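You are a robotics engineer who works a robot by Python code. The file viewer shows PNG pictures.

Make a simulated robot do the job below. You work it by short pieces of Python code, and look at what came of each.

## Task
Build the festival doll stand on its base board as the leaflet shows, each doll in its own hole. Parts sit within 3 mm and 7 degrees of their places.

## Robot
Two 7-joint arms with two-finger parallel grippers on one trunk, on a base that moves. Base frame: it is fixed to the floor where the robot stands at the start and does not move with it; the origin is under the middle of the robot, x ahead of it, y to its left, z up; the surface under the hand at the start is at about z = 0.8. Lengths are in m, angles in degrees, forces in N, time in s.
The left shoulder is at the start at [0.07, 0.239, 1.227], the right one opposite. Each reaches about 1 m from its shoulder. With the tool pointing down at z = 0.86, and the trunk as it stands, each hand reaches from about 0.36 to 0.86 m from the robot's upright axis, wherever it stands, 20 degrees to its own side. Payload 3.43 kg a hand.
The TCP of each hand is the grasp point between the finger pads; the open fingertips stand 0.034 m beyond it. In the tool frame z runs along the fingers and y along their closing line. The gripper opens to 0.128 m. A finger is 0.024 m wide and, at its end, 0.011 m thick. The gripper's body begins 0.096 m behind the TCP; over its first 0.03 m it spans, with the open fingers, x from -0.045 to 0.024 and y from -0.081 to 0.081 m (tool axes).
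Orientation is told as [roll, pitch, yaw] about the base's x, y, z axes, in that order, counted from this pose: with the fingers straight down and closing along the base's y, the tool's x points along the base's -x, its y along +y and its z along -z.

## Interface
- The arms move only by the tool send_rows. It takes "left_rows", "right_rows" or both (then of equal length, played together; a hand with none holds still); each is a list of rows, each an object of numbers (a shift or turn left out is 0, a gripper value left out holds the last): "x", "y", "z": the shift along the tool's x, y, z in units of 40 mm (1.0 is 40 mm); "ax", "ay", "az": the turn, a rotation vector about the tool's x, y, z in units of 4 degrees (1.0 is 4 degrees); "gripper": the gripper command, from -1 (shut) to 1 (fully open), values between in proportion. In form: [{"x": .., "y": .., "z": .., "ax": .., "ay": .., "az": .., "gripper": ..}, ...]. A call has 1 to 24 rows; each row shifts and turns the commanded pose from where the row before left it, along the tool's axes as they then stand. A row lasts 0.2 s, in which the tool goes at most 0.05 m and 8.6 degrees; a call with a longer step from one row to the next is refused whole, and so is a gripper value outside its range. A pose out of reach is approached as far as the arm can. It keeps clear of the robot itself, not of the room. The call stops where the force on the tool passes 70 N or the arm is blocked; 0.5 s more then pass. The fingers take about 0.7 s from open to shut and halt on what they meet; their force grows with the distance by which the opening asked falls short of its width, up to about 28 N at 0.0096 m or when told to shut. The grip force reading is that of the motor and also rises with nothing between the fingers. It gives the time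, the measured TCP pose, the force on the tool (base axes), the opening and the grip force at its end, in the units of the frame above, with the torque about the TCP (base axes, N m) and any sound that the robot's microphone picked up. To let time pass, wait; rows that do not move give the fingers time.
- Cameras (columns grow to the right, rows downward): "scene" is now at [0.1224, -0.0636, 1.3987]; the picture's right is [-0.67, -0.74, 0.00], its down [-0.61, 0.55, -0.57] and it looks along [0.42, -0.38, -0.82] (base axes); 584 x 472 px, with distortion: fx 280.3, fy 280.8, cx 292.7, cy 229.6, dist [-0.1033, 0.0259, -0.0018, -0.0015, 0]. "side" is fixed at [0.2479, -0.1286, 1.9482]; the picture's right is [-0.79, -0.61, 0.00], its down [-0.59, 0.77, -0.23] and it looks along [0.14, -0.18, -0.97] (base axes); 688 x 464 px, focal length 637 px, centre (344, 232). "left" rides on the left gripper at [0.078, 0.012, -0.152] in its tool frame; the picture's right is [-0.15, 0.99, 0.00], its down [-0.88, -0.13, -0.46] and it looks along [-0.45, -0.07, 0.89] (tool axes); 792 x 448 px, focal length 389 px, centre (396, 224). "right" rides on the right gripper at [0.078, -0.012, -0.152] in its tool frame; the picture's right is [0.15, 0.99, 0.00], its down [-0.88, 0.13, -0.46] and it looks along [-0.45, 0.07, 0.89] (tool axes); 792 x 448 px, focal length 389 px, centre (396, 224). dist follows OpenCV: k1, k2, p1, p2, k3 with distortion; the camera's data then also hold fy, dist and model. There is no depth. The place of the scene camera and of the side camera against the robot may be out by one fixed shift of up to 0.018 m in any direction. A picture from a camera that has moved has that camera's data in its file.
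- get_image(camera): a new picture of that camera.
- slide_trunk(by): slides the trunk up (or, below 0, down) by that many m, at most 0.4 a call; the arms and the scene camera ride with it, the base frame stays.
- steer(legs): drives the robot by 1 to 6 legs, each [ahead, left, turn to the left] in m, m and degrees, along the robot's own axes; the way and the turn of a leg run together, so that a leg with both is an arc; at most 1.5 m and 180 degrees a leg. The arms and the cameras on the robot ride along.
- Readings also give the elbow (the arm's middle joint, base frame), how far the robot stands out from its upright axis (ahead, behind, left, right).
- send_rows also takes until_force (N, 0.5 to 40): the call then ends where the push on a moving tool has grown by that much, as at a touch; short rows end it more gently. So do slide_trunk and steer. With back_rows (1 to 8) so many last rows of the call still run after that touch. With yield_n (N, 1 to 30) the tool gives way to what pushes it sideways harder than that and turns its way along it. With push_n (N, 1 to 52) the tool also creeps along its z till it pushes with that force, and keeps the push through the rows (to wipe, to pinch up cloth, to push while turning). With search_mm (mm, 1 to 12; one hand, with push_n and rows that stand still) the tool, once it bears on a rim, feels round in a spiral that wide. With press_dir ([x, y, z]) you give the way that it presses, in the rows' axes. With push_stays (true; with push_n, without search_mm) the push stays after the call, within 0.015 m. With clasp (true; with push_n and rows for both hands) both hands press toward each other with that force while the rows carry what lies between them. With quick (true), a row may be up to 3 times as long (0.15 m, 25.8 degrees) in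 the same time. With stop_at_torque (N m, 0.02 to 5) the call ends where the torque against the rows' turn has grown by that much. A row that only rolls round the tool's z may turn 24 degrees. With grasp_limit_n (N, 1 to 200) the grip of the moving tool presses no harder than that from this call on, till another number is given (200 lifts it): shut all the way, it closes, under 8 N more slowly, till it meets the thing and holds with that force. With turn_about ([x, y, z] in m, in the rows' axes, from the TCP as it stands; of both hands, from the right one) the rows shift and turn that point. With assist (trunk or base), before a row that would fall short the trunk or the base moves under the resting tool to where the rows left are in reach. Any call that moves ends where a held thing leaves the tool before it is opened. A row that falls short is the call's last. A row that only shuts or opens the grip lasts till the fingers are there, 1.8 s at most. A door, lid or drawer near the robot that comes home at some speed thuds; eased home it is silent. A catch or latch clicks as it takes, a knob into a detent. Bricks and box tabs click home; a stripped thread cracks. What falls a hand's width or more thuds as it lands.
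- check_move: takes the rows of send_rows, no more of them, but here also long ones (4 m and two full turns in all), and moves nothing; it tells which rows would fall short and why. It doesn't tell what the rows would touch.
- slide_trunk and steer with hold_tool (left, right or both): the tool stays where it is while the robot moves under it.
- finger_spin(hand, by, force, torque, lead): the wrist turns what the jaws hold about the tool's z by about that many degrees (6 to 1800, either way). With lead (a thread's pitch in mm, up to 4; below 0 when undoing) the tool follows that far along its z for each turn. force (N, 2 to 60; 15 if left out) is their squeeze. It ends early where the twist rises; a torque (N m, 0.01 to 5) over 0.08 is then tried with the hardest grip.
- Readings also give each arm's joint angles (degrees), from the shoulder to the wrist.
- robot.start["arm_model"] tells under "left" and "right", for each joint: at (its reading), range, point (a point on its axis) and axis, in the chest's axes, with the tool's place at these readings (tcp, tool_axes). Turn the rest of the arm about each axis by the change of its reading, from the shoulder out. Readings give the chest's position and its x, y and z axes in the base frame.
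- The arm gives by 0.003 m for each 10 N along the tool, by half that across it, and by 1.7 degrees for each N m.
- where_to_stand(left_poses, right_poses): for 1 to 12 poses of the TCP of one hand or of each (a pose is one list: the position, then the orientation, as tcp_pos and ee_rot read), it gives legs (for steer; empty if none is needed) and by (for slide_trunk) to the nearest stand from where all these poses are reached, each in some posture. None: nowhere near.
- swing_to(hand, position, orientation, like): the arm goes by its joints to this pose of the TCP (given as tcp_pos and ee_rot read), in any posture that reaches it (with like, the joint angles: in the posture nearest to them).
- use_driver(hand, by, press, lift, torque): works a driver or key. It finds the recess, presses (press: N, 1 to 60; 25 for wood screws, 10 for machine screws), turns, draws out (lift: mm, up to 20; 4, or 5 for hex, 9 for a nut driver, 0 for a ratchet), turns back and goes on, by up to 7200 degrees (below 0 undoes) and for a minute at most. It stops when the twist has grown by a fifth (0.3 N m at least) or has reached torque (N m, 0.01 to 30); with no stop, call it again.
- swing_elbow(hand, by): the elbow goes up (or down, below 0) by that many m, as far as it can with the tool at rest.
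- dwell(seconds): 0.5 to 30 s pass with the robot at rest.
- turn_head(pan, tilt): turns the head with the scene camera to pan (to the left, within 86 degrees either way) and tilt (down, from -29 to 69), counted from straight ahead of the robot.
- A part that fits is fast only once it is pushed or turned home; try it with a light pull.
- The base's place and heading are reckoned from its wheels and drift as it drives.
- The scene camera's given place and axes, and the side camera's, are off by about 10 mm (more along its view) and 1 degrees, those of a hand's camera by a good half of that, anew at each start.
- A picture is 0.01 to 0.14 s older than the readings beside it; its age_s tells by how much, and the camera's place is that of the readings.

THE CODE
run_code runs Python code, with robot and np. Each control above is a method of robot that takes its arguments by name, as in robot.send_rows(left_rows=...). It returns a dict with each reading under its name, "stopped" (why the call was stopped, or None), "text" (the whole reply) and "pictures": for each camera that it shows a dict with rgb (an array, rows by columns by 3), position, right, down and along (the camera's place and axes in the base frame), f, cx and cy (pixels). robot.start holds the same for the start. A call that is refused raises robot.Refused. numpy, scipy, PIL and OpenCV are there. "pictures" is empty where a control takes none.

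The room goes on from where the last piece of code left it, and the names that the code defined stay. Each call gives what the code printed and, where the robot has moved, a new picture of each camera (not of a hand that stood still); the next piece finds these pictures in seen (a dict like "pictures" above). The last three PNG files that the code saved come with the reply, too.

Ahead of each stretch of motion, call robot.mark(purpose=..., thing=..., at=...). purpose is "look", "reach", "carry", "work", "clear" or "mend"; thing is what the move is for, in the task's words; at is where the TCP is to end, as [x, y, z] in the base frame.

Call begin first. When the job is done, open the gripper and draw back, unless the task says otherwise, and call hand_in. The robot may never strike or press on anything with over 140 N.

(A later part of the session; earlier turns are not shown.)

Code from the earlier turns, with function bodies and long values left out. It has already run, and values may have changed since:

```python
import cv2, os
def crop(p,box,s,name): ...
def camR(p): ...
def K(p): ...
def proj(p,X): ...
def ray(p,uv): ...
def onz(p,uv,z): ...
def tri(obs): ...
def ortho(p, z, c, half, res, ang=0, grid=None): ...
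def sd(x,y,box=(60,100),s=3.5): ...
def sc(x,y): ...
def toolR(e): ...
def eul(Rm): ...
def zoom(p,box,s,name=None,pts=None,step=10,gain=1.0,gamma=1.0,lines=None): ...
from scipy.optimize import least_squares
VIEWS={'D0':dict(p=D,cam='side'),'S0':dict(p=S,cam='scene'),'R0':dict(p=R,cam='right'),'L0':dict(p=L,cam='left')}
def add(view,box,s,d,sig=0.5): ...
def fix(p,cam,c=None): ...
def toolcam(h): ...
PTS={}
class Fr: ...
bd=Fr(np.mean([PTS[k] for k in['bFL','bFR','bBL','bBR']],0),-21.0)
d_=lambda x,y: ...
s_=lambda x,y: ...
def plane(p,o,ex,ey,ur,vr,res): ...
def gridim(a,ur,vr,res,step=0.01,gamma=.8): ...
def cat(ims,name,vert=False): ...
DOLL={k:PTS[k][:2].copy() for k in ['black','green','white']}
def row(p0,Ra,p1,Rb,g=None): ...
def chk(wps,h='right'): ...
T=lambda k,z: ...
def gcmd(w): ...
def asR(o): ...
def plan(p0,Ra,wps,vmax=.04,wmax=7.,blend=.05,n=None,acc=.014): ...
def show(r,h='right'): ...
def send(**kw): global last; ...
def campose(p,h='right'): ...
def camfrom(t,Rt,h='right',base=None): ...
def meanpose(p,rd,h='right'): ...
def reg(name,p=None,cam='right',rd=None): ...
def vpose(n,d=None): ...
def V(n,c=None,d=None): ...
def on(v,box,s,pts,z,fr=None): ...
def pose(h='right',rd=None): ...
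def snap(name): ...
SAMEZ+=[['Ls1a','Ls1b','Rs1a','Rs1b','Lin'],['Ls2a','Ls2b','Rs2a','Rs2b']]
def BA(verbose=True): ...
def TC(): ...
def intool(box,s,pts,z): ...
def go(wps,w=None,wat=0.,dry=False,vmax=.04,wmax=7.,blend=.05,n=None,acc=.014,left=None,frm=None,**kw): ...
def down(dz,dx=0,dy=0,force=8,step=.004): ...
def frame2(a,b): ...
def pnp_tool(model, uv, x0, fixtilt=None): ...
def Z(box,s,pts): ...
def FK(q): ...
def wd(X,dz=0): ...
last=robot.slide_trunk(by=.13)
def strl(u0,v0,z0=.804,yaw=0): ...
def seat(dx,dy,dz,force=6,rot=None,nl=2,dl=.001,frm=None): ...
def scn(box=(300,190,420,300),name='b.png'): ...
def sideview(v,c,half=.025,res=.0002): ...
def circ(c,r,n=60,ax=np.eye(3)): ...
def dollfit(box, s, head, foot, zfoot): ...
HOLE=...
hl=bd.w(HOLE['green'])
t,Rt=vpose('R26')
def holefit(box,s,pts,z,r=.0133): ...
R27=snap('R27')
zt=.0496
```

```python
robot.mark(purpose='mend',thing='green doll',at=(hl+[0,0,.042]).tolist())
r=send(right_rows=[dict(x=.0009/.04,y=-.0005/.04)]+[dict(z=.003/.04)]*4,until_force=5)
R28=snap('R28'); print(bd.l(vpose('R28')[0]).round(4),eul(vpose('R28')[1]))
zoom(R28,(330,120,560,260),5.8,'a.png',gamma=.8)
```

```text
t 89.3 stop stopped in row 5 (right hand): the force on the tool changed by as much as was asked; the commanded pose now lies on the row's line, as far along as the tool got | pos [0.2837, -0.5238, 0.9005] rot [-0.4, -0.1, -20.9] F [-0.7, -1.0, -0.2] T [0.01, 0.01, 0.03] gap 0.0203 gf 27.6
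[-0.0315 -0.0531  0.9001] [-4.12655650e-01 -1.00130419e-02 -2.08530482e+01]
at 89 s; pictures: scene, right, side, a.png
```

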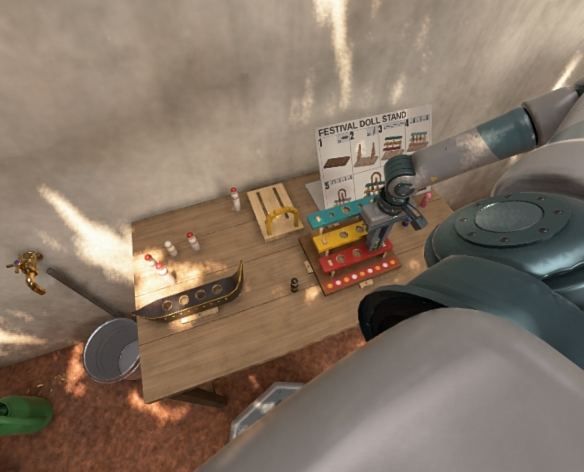

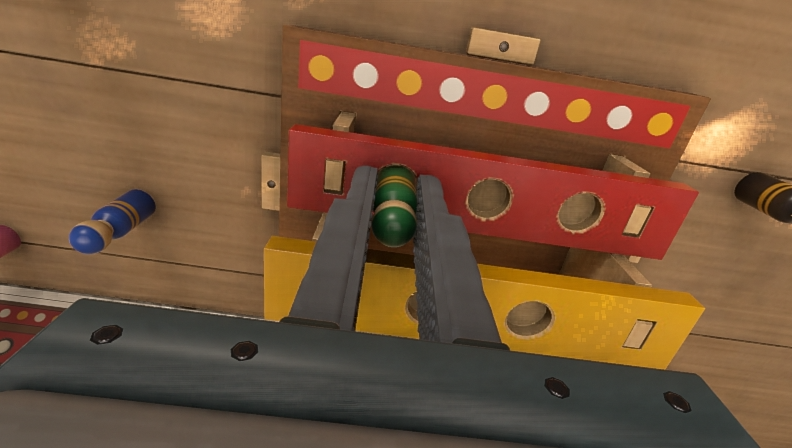

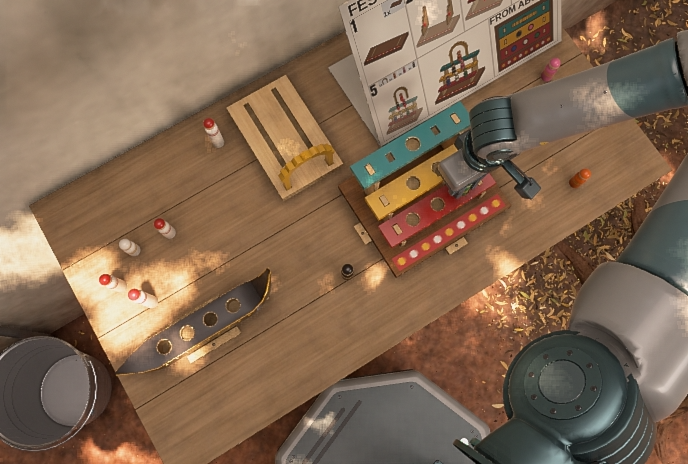

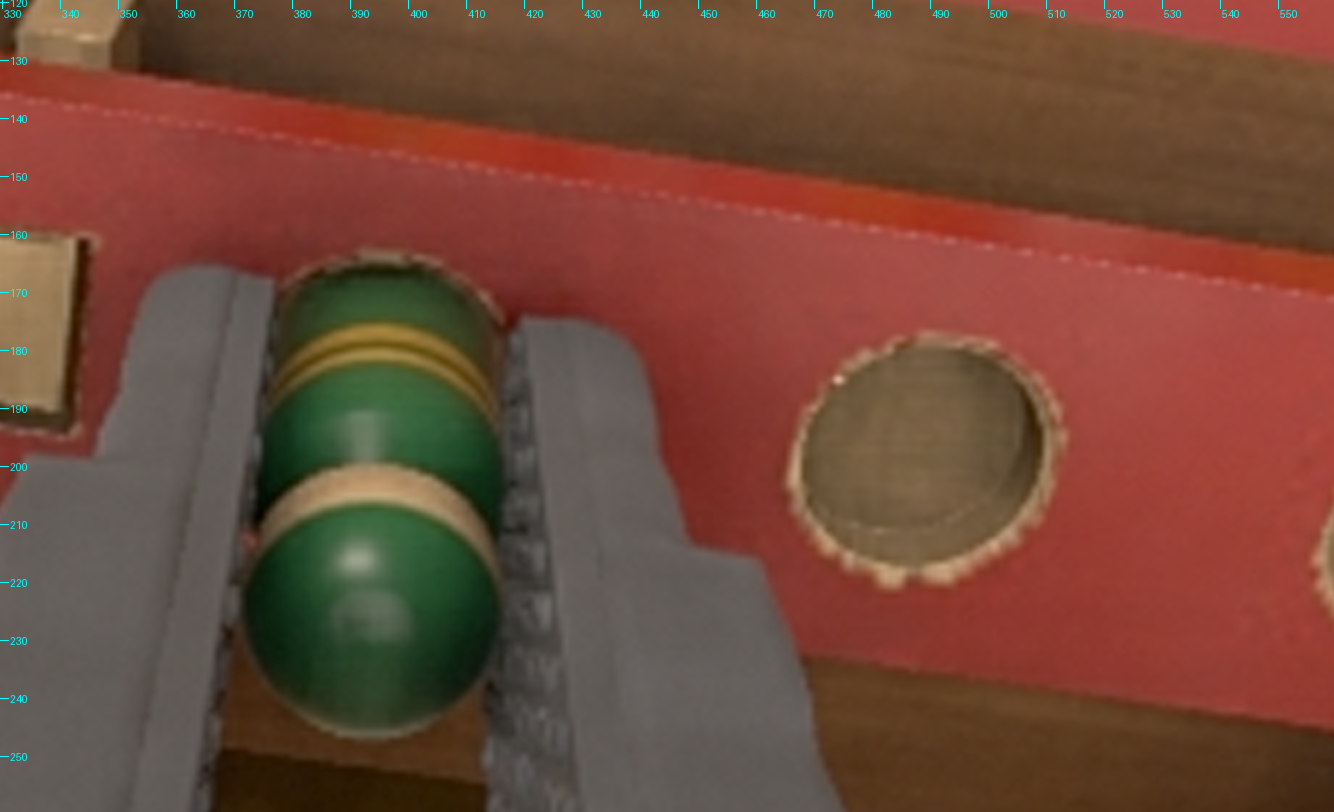

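```python
holefit((330,120),5.8,[(935,330),(1067,437),(900,587),(786,478),(820,390),(1025,540),(1022,360),(815,543)],.0418)
robot.mark(purpose='clear',thing='green doll',at=(pose()[0]+[0,0,.1]).tolist())
r=send(right_rows=[dict(gripper=gcmd(.034))])
p,Ra=pose()
tgt=np.r_[DOLL['white'],.849]
robot.mark(purpose='reach',thing='white doll',at=tgt.tolist())
r=go([(p+[0,0,.125],-21),(tgt+[0,0,.17],-21),(tgt,-21)],w=.044,wat=1.1,vmax=.045,acc=.013,blend=.04,frm=(p,Ra))
R29=snap('R29'); print(vpose('R29')[0].round(4),tgt,eul(vpose('R29')[1]),last['right_joint angles'])
zoom(R29,(330,130,470,280),7,'a.png',gamma=.8)
```

```text
hole [0.0004 0.0521] [ 0.1 -0.1 -0.  -0.  -0.2 -0.2 -0.3 -0.3]
t 89.8 stop None | pos [0.2835, -0.5243, 0.9006] rot [-0.4, -0.1, -20.9] F [-0.1, -0.2, -0.1] T [0.0, 0.01, -0.01] gap 0.0348 gf 0.1
t 95.2 stop None | pos [0.6898, -0.0875, 0.8496] rot [0.3, -0.2, -20.9] F [-0.3, 0.0, -0.1] T [-0.01, 0.05, -0.03] gap 0.0447 gf 0.0
[ 0.6898 -0.0874  0.8498] [ 0.69139052 -0.0893348   0.849     ] [  0.18905687  -0.10450378 -20.84010599] [63.6, 14.6, -85.1, 62.5, -112.3, 76.3, -109.7]
at 95 s; pictures: scene, right, side, a.png
```

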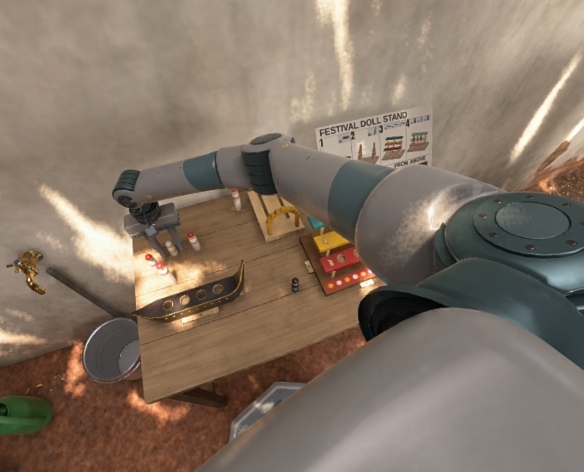

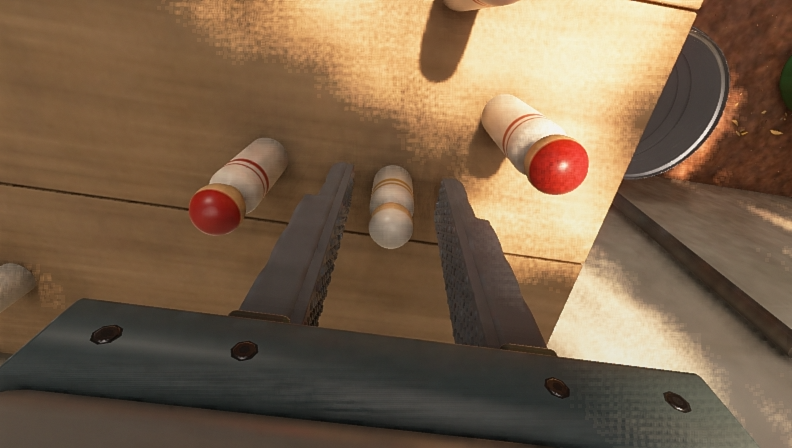

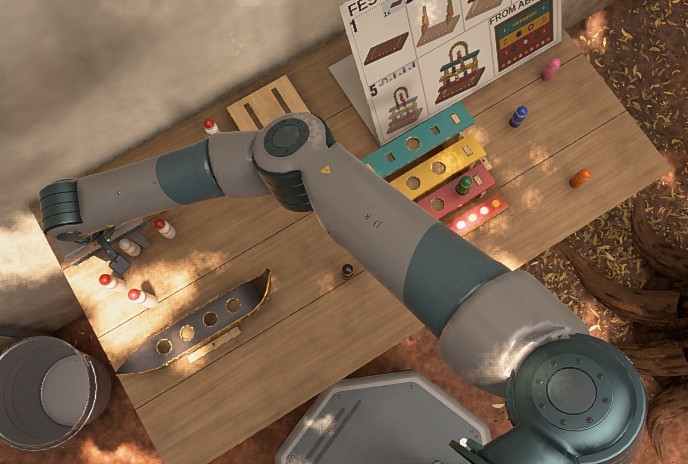

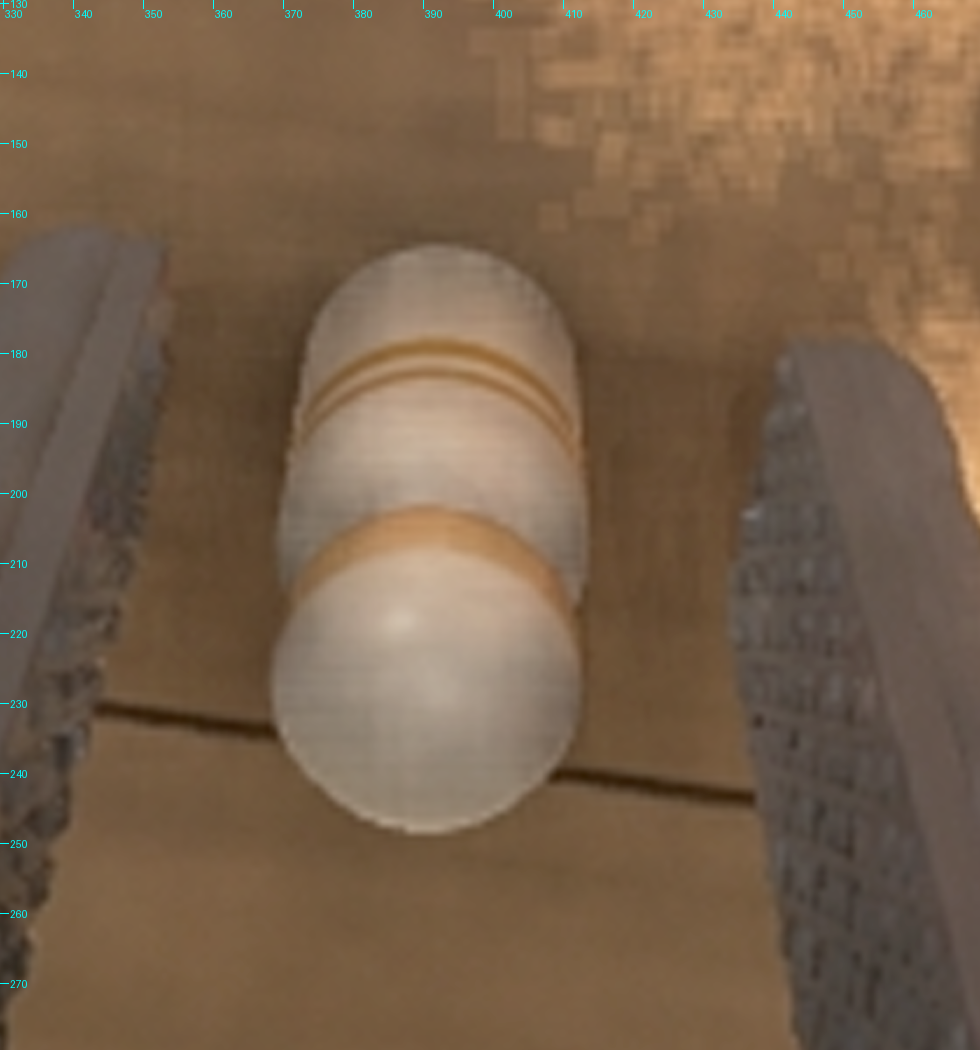

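```python
h,f=dollfit((330,130),7,(427,670),[(437,243),(370,264),(510,267),(328,308),(552,308)],.049)
m=(h+f)/2
def gripdoll(m,dz=0.):
    r=send(right_rows=[dict(x=m[0]/.04,y=m[1]/.04,z=dz/.04),dict(gripper=-1),dict(gripper=-1)])
    assert .018<r['right_finger_gap']<.023
gripdoll(m,.0008)
snap('R30'); print(vpose('R30')[0].round(4))
p,Ra=pose()
hl=bd.w(HOLE['white'])
robot.mark(purpose='carry',thing='white doll',at=(hl+[0,0,.042]).tolist())
r=go([(np.r_[p[:2],1.035],-21),(np.r_[hl[:2],1.03],-21),(hl+[0,0,.057],-21)],vmax=.044,acc=.012,blend=.04,frm=(p,Ra))
R31=snap('R31'); print(bd.l(vpose('R31')[0]).round(4),eul(vpose('R31')[1]),last['right_joint angles'])
zoom(R31,(330,120,560,260),5.8,'a.png',gamma=.8)
zoom(R31,(180,0,680,300),2.7,'b.png',pts=proj(V('R31'),list(PTS.values())),gamma=.8,step=20)
```

```text
head [-0.003  -0.0014  0.002 ] foot [-0.0009 -0.0017]
t 96.1 stop None | pos [0.6899, -0.0903, 0.8487] rot [0.2, -0.1, -20.9] F [0.1, 1.0, 0.4] T [0.0, 0.01, 0.01] gap 0.0204 gf 28.3
[ 0.6905 -0.0902  0.8494]
t 101.7 stop None | pos [0.3017, -0.4773, 0.9127] rot [-0.2, 0.1, -20.9] F [-0.3, 0.3, 0.8] T [0.03, 0.03, -0.01] gap 0.0204 gf 28.0
[-0.0322 -0.003   0.9132] [ -0.14879216   0.15218132 -20.87413502] [45.9, 89.5, -89.1, 129.7, -121.3, 58.6, -109.8]
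at 102 s; pictures: scene, right, side, a.png, b.png
```

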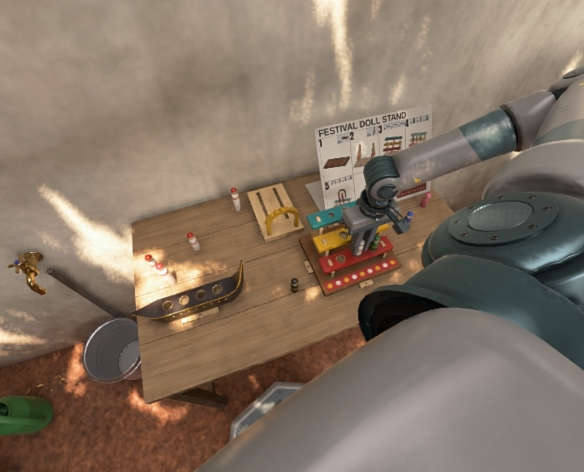

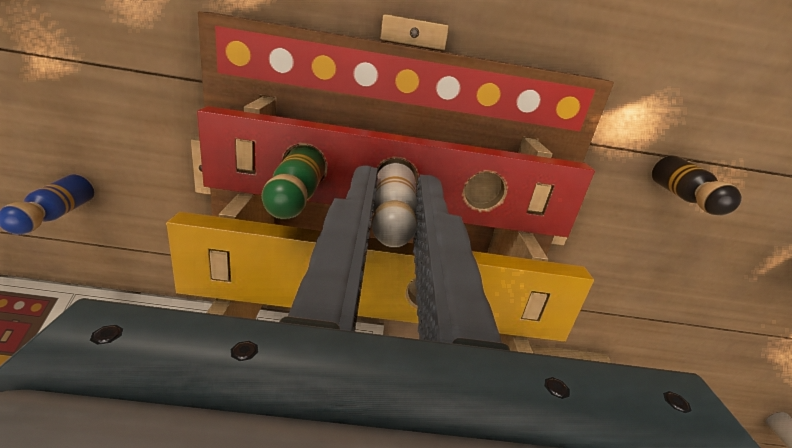

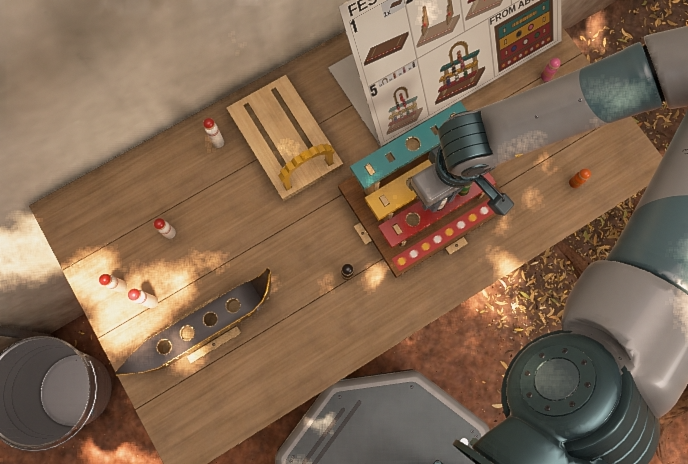

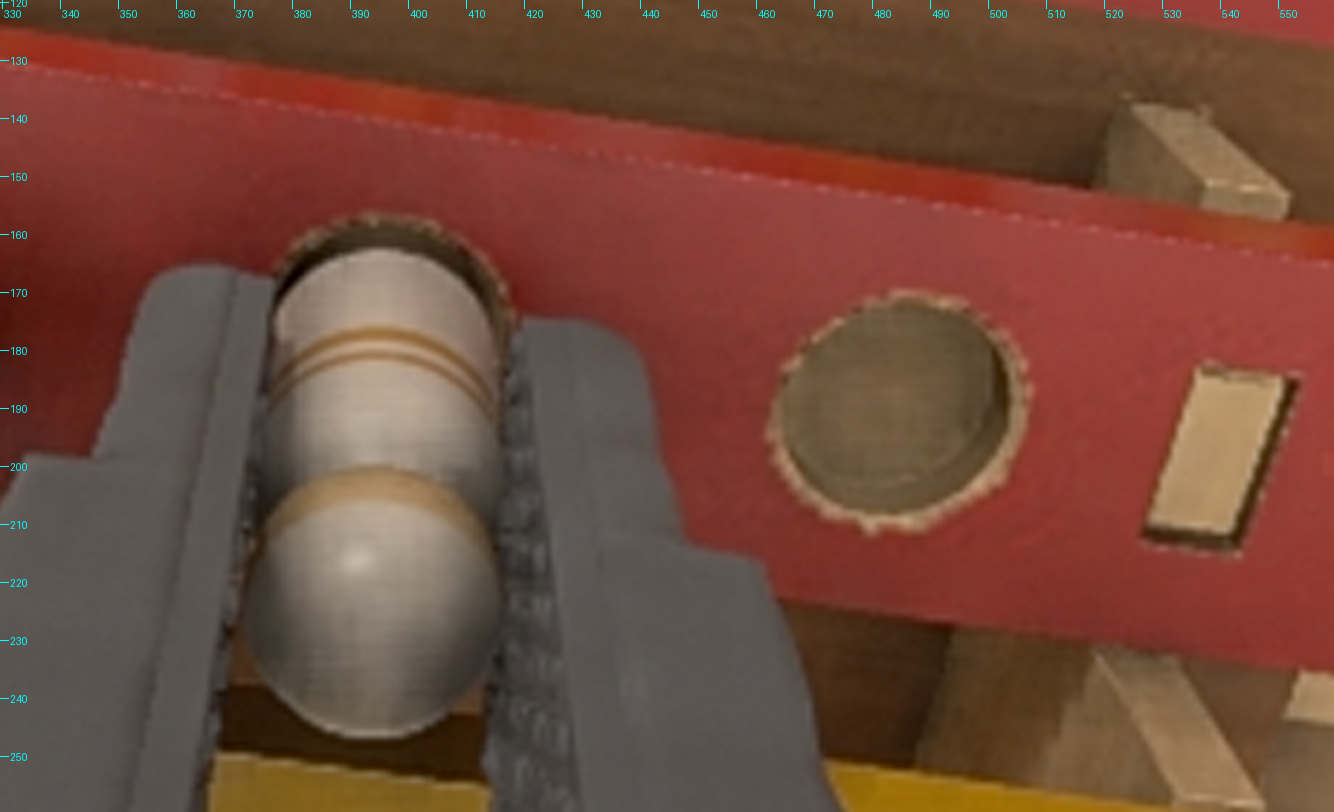

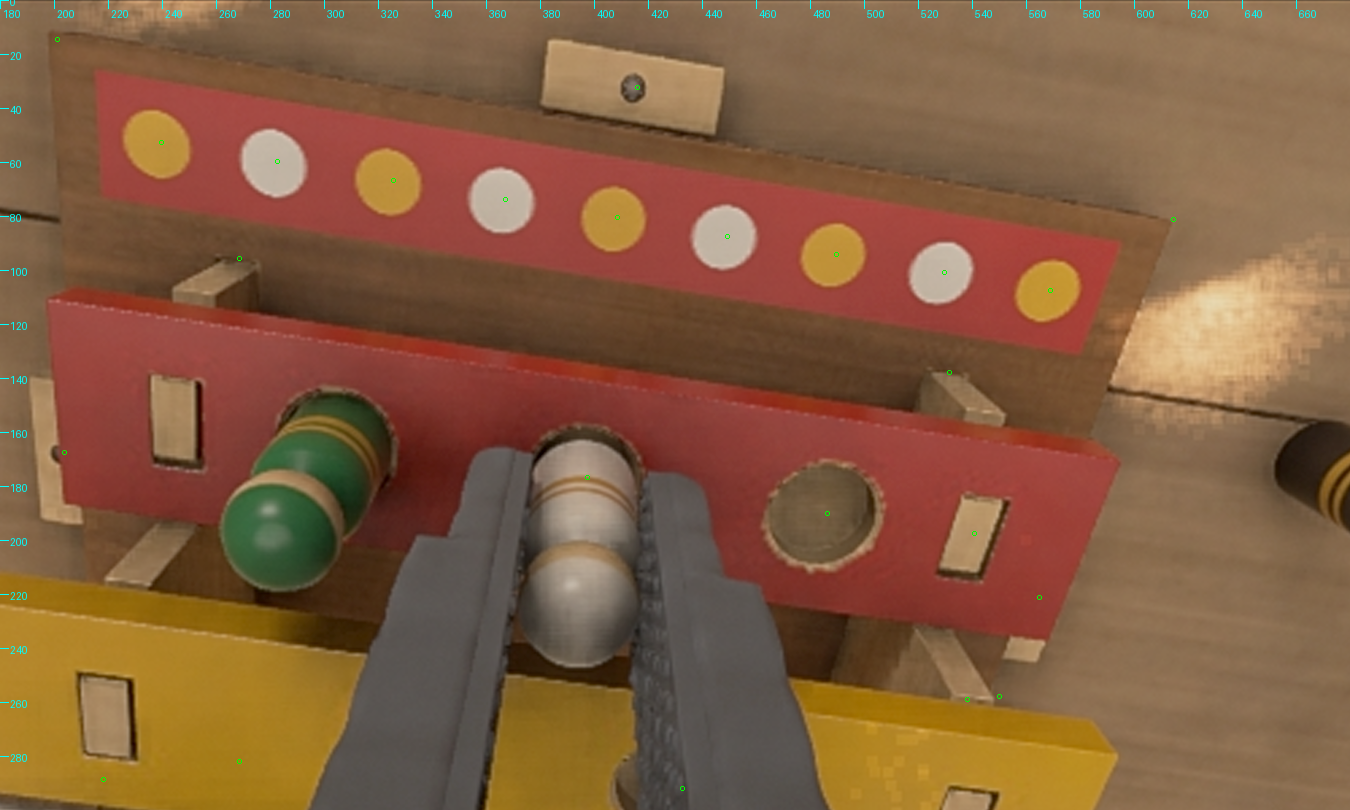

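```python
def blob(q,X,half=.017,res=.0002,kind='notred',rmax=.0155):
    # centroid of a blob on the level plane through X, in world coordinates
    a=plane(q,X,[1,0,0],[0,1,0],(-half,half),(-half,half),res).astype(float)
    u=np.arange(-half,half,res); v=np.arange(half,-half,-res); U,W=np.meshgrid(u,v); rr=np.hypot(U,W)
    f={'notred':a[...,1]/(a[...,0]+1),'notyel':a[...,2]/(a[...,0]+1),'notteal':a[...,0]/(a[...,1]+1)}[kind]
    bg=np.median(f[(rr>rmax-.001)&(rr<rmax)]); fg=np.median(f[rr<rmax*.35])
    m=((f-bg)/(fg-bg)>.5)&(rr<rmax)
    n,lab=cv2.connectedComponents(m.astype(np.uint8)); m=lab==lab[len(v)//2,len(u)//2]
    from scipy.ndimage import binary_fill_holes
    m=binary_fill_holes(m)
    return np.array(X)+[U[m].mean(),W[m].mean(),0],np.sqrt(m.sum()/np.pi)*res
def resect(n,obs,sig=.3):
    X=np.array([o[0] for o in obs]); uv=np.array([o[1] for o in obs])
    s=least_squares(lambda d:np.r_[((proj(V(n,d=d),X)-uv)/sig).ravel(),d[:3]/.001,d[3:]/.002],np.zeros(6),x_scale=.001,loss='soft_l1')
    VIEWS[n]['d']=s.x; print(n,'rms',np.sqrt(np.mean((s.fun[:-6]*sig)**2)).round(2),'d',(s.x[:3]*1000).round(1),np.degrees(s.x[3:]).round(2))
def dots(n,ks=range(1,10)):
    q=V(n); o=[]
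    for i in ks:
        X=PTS['d%d'%i]; c,rad=blob(q,X,half=.012,rmax=.011)
        if .0068<rad<.0085: o.append((X,proj(q,c)[0]))
    return o
for n,ks,tk in [('R26',['white','blue'],'green'),('R27',['white','blue'],'green'),('R28',['white','blue'],'green'),('R31',['blue'],'white')]:
    resect(n,dots(n)); t,Rt=vpose(n); print('  tcp',bd.l(t).round(4))
    for k in ks:
        c,rad=blob(V(n),bd.w([*HOLE[k][:2],.8583])); tg=c+bd.w([*HOLE[tk][:2],0])-bd.w([*HOLE[k][:2],0])
        print('  ',k,bd.l(c).round(4),round(rad,4),'target in tool',(Rt.T@(tg-t)).round(4))
print(holefit((330,120),5.8,[(905,289),(1032,390),(875,533),(766,430),(797,345),(992,490),(992,315),(795,490)],.0548))
print(holefit((330,120),5.8,[(380,211),(315,227),(275,275),(450,227),(495,270),(516,320)],.0548))
```

```text
R26 rms 0.06 d [-0.4 -0.7 -0.2] [-0.03  0.01 -0.06]
  tcp [-0.0328 -0.0556  0.9186]
   white [-0.0331 -0.0026  0.8583] 0.0127 target in tool [0.0003 0.0013 0.0603]
   blue [-0.0331  0.0495  0.8583] 0.0127 target in tool [0.     0.0015 0.0603]
R27 rms 0.06 d [ 0.3 -1.  -0.5] [-0.04 -0.   -0.07]
  tcp [-0.0317 -0.0529  0.9074]
   white [-0.0328 -0.0022  0.8583] 0.0127 target in tool [ 0.001  -0.001   0.0491]
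   blue [-0.0329  0.0498  0.8583] 0.0127 target in tool [ 0.0008 -0.0009  0.0491]
R28 rms 0.07 d [-0.6 -0.3 -0.2] [-0.01  0.01 -0.08]
  tcp [-0.0319 -0.0535  0.8999]
   white [-0.0327 -0.0022  0.8583] 0.0127 target in tool [ 0.0007 -0.0003  0.0416]
   blue [-0.0327  0.0499  0.8583] 0.0128 target in tool [ 0.0004 -0.0002  0.0416]
R31 rms 0.07 d [-0.   0.9 -0.3] [ 0.01 -0.   -0.09]
  tcp [-0.0326 -0.0021  0.9129]
   blue [-0.0327  0.0498  0.8583] 0.0127 target in tool [-0.0003  0.0001  0.0546]
hole [-0.      0.0522] [-0.1 -0.2 -0.   0.1 -0.2 -0.1 -0.2 -0.4]
[-3.65752735e-05  5.22336597e-02]
hole [-0.0004  0.0002] [ 0.1  0.3 -0.6  0.1 -0.2 -0.2]
[-0.00043893  0.00019389]
at 102 s; pictures: none, as the robot has not moved
```

```python
r=seat(-.0002,.0001,.02,force=5,nl=1,dl=.003)
R32=snap('R32'); resect('R32',dots('R32')); print(bd.l(vpose('R32')[0]).round(4),eul(vpose('R32')[1]))
zoom(R32,(330,120,560,260),5.8,'a.png',gamma=.8)
```

```text
t 103.4 stop stopped in row 6 (right hand): the force on the tool changed by as much as was asked; the commanded pose now lies on the row's line, as far along as the tool got | pos [0.3024, -0.4756, 0.9] rot [-0.2, 0.1, -20.9] F [0.8, 0.2, -0.2] T [-0.02, -0.02, 0.01] gap 0.0204 gf 28.3
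R32 rms 0.06 d [-0.3  0.   0.3] [ 0.    0.01 -0.03]
[-0.0326 -0.002   0.9011] [ -0.14494544   0.1525482  -20.96304614]
at 103 s; pictures: scene, right, side, a.png
```

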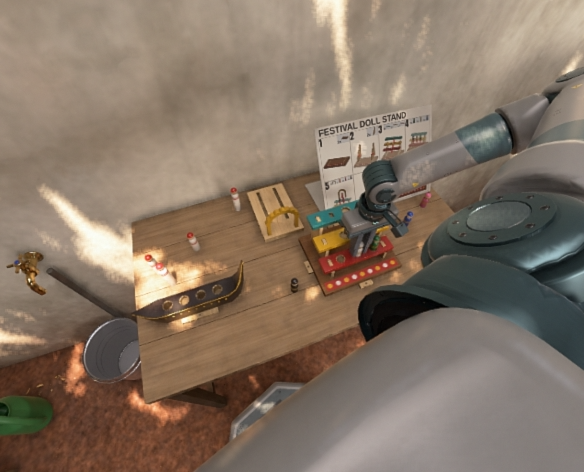

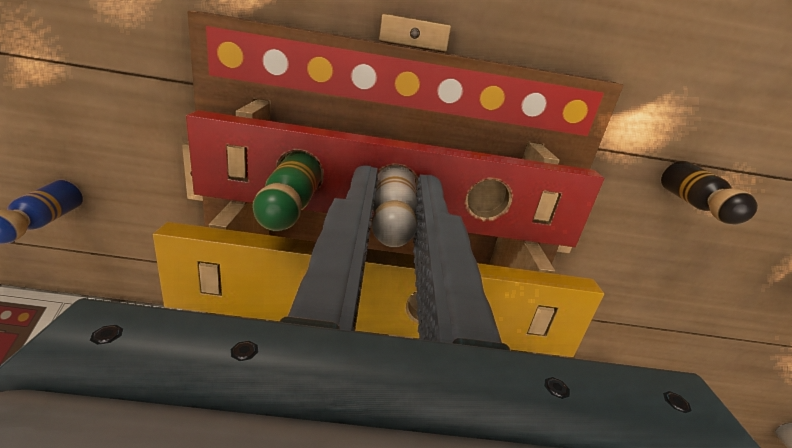

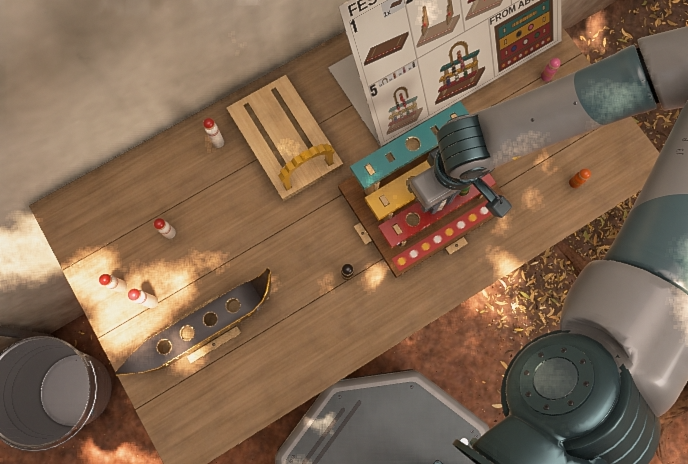

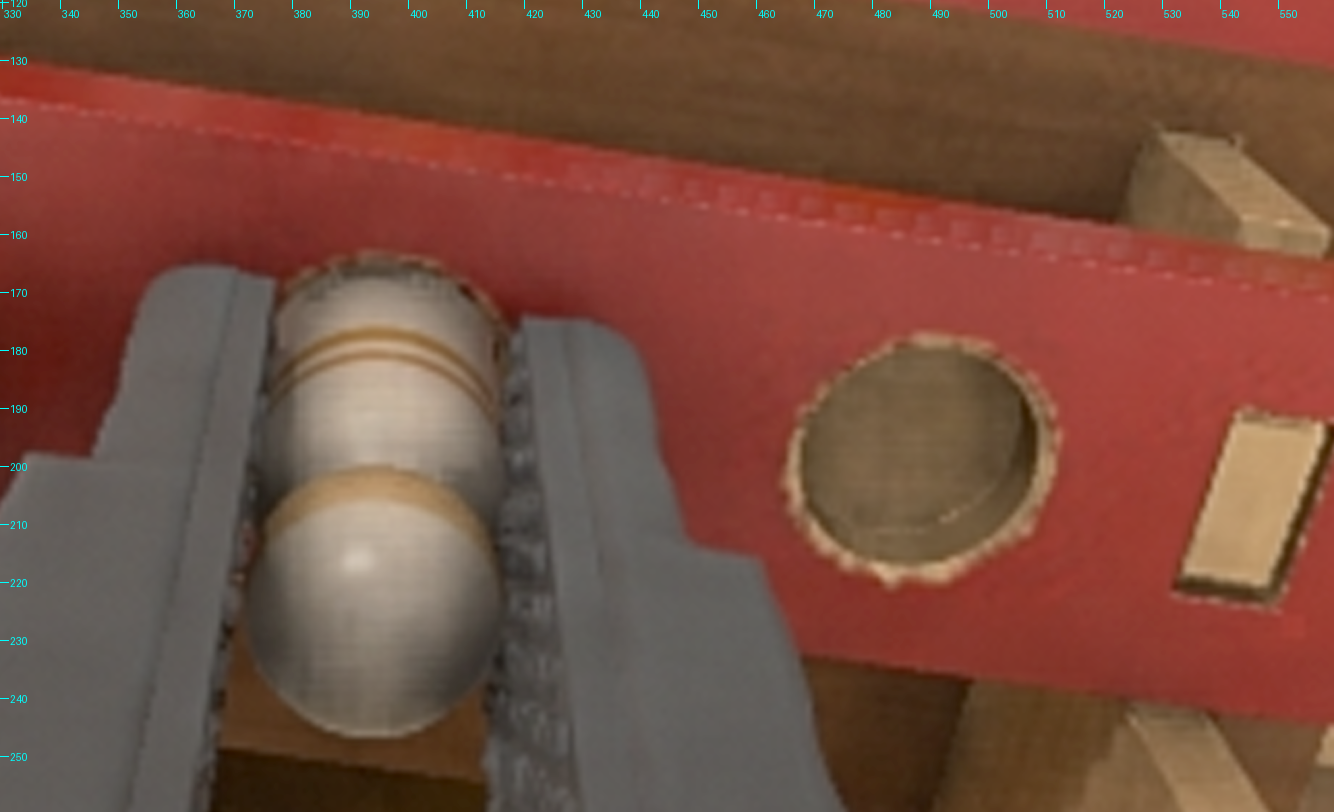

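```python
def release_to(name,nxt,yaw,zup,extra=[],w=.046):
    robot.mark(purpose='clear',thing=name+' doll',at=np.r_[pose()[0][:2],zup].tolist())
    send(right_rows=[dict(gripper=gcmd(.034))])
    p,Ra=pose(); tgt=np.r_[DOLL[nxt],.8505]
    robot.mark(purpose='reach',thing=nxt+' doll',at=tgt.tolist())
    return go([(np.r_[p[:2],zup],-21)]+extra+[(np.r_[tgt[:2],zup-.01],yaw),(tgt,yaw)],w=w,wat=1.1,vmax=.042,acc=.012,blend=.035,frm=(p,Ra))
r=release_to('white','blue',-21,1.0)
R33=snap('R33'); print(vpose('R33')[0].round(4),eul(vpose('R33')[1]),last['right_joint angles'])
zoom(R33,(330,130,470,280),7,'a.png',gamma=.8)
```

```text
t 104.0 stop None | pos [0.3025, -0.4755, 0.9001] rot [-0.2, 0.2, -20.9] F [0.4, 0.2, -0.3] T [0.05, -0.01, 0.0] gap 0.0337 gf 0.0
t 107.3 stop None | pos [0.2803, -0.7181, 0.851] rot [0.4, 0.0, -20.9] F [0.2, 0.1, -1.0] T [0.03, 0.0, 0.0] gap 0.0457 gf 0.1
[ 0.2798 -0.718   0.851 ] [  0.39550606   0.02340848 -20.8708713 ] [42.5, 92.7, -95.6, 89.7, -85.8, 36.7, -164.4]
at 107 s; pictures: scene, right, side, a.png
```

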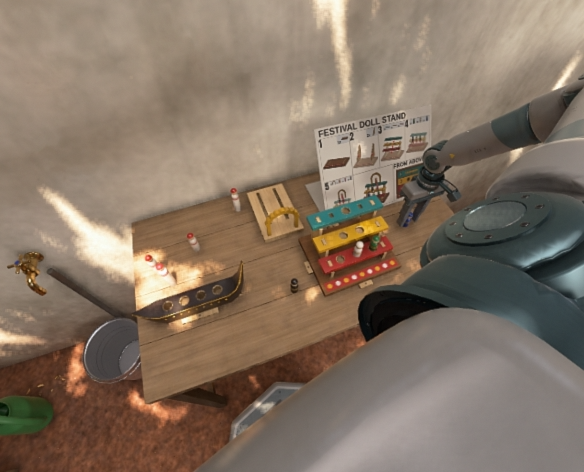

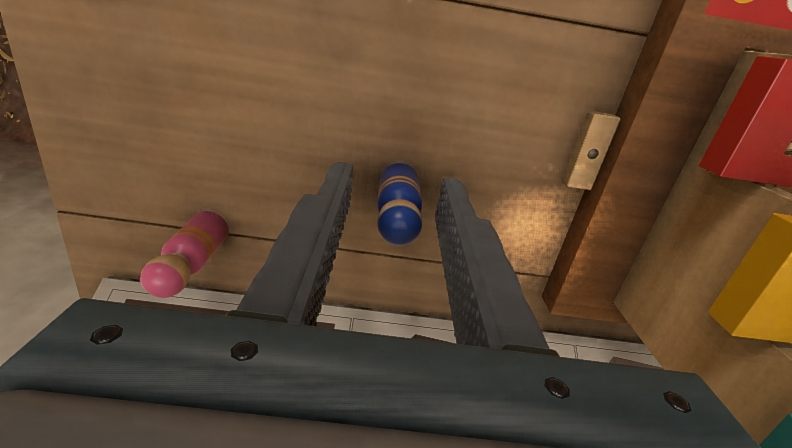

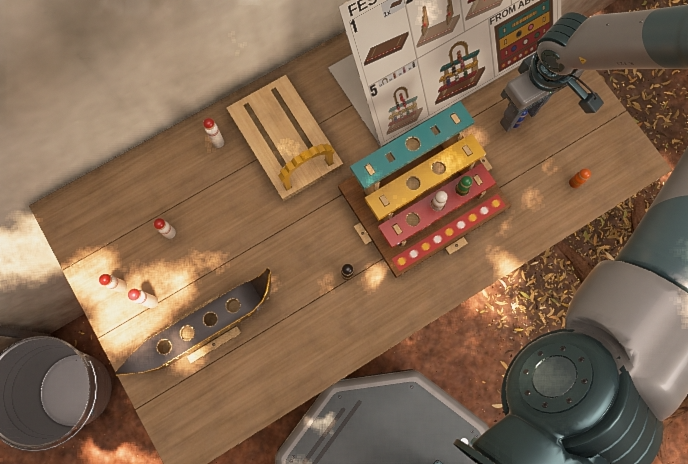

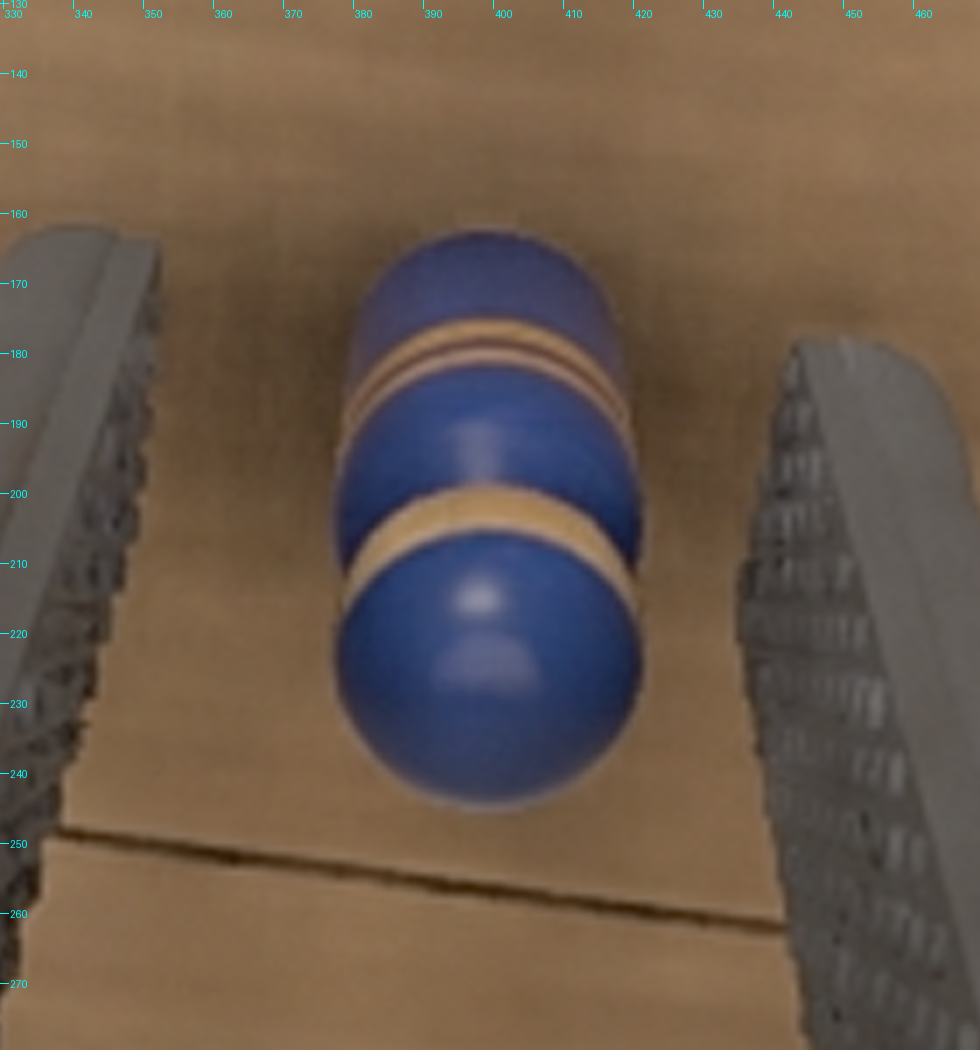

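```python
h,f=dollfit((330,130),7,(489,650),[(488,229),(420,250),(560,252),(378,295),(603,295)],.049)
print('pink',onz(V('R33'),[(166,275)],.85)[0],DOLL['pink'])
DOLL['pink']=(onz(V('R33'),[(166,275)],.85)[0,:2]+DOLL['pink'])/2
m=(h+f)/2
gripdoll(m,.0008)
snap('R34'); print(vpose('R34')[0].round(4))
HOLE.update(blue=(-.0327,.0498,.8583))
def carrydoll(name,zup,view,extra=[]):
    p,Ra=pose(); hl=bd.w(HOLE[name])
    robot.mark(purpose='carry',thing=name+' doll',at=(hl+[0,0,.042]).tolist())
    r=go([(np.r_[p[:2],zup],eul(Ra)[2])]+extra+[(np.r_[hl[:2],zup],-21),(hl+[0,0,.0555],-21)],vmax=.042,acc=.011,blend=.035,frm=(p,Ra))
    if r is None: return
    q=snap(view); print(bd.l(vpose(view)[0]).round(4),eul(vpose(view)[1]),last['right_joint angles'])
    zoom(q,(280,120,510,260),5.8,'a.png',gamma=.8)
carrydoll('blue',1.015,'R35')
resect('R35',dots('R35')); t,Rt=vpose('R35'); print(bd.l(t),Rt.T@(bd.w(HOLE['blue'])-t))
```

```text
head [-0.0009  0.0024  0.002 ] foot [0.0009 0.0021]
pink [ 0.28534367 -0.8326805   0.85      ] [ 0.28596662 -0.83408067]
t 108.1 stop None | pos [0.2805, -0.7175, 0.8497] rot [0.3, -0.1, -20.9] F [-0.4, -0.1, -0.5] T [0.01, 0.05, 0.0] gap 0.0206 gf 28.4
[ 0.2804 -0.7174  0.8502]
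t 111.8 stop None | pos [0.3218, -0.4258, 0.9127] rot [-0.2, -0.3, -21.4] F [-0.1, -0.5, 0.8] T [-0.02, -0.03, -0.02] gap 0.0206 gf 27.9
[-0.0317  0.0517  0.9131] [ -0.2381781   -0.23449957 -21.37507446] [44.1, 82.7, -84.8, 132.6, -124.1, 65.7, -101.3]
R35 rms 0.09 d [ 0.2  0.3 -0.2] [ 0.01 -0.01 -0.07]
[-0.03162751  0.05201413  0.91291334] [ 0.00128203 -0.0020041   0.05461693]
at 112 s; pictures: scene, right, side, a.png
```

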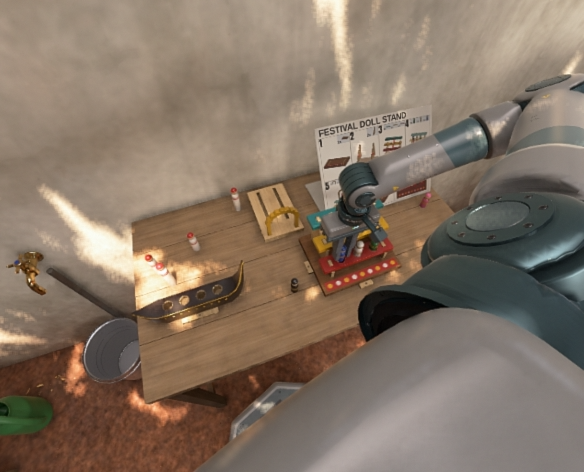

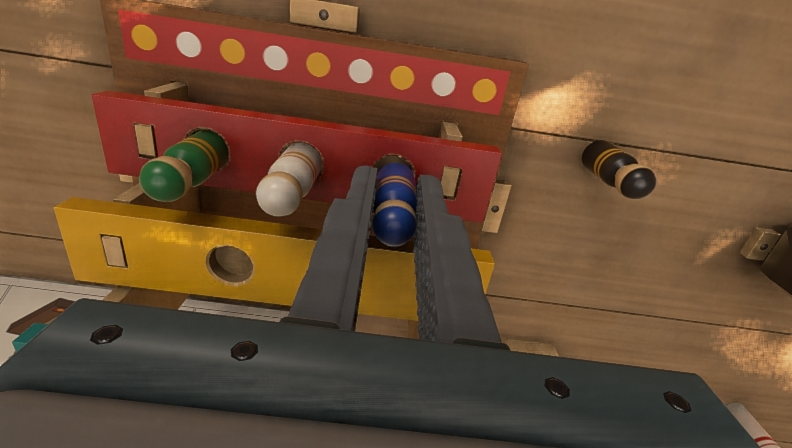

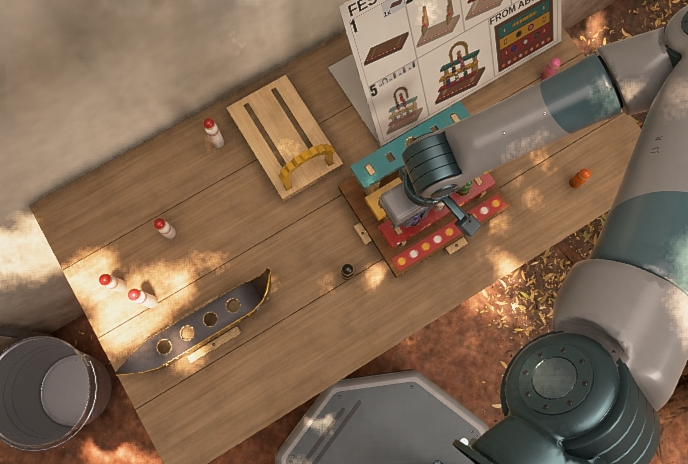

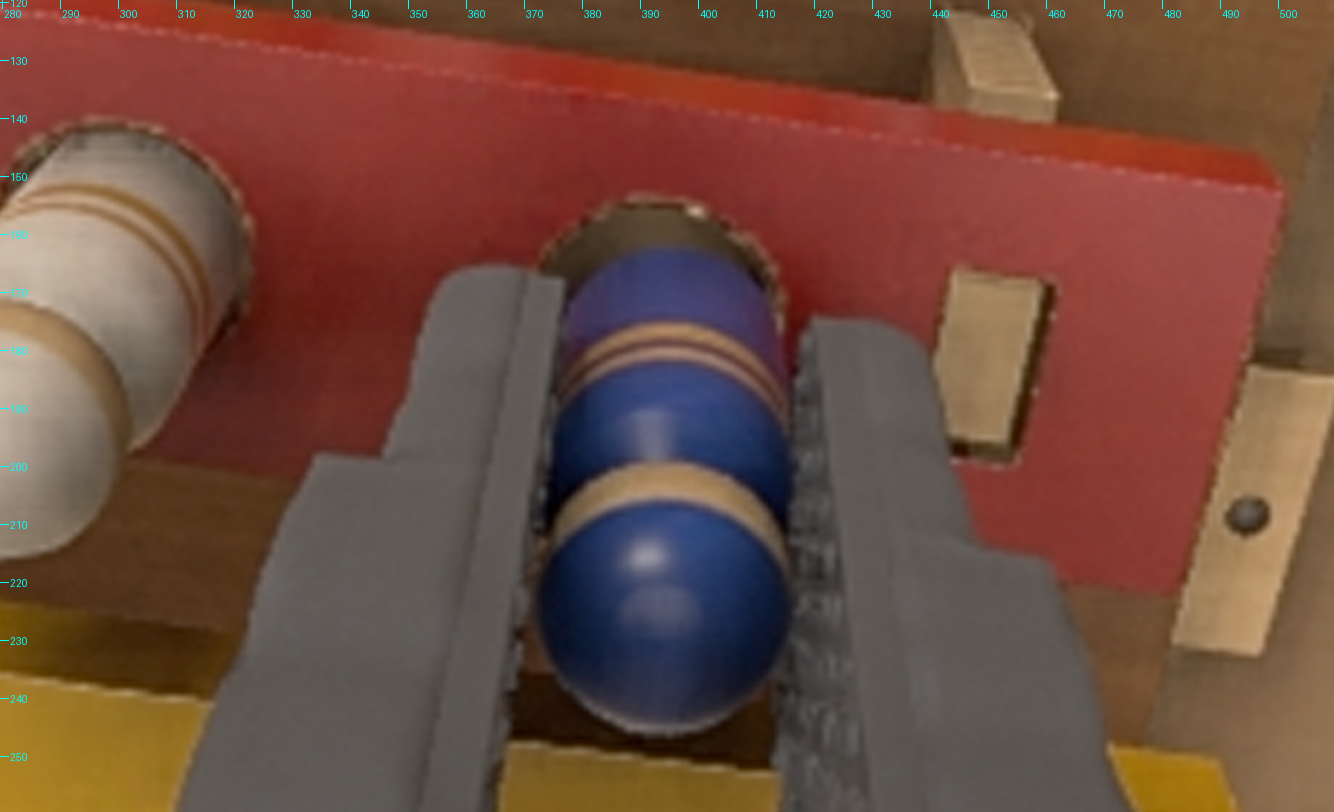

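```python
o=holefit((280,120),5.8,[(650,192),(590,210),(542,255),(720,208),(765,245),(786,300)],.0546)
r=seat(.0011,-.0021,.02,force=5,nl=2,dl=.001)
R36=snap('R36'); resect('R36',dots('R36')); t,Rt=vpose('R36'); print(bd.l(t).round(4),Rt.T@(bd.w(HOLE['blue'])-t))
zoom(R36,(280,120,510,260),5.8,'a.png',gamma=.8)
```

```text
hole [ 0.0012 -0.0019] [ 0.1 -0.1 -0.2  0.1  0.1 -0.3]
t 113.5 stop stopped in row 6 (right hand): the force on the tool changed by as much as was asked; the commanded pose now lies on the row's line, as far along as the tool got | pos [0.3199, -0.4268, 0.902] rot [-0.2, -0.2, -21.4] F [0.5, 0.2, 0.2] T [0.01, 0.03, -0.01] gap 0.0206 gf 27.1
R36 rms 0.08 d [-0.3  0.4 -0. ] [ 0.    0.01 -0.04]
[-0.0331  0.05    0.9021] [-2.68267388e-04 -7.50518987e-05  4.37713697e-02]
at 114 s; pictures: scene, right, side, a.png
```

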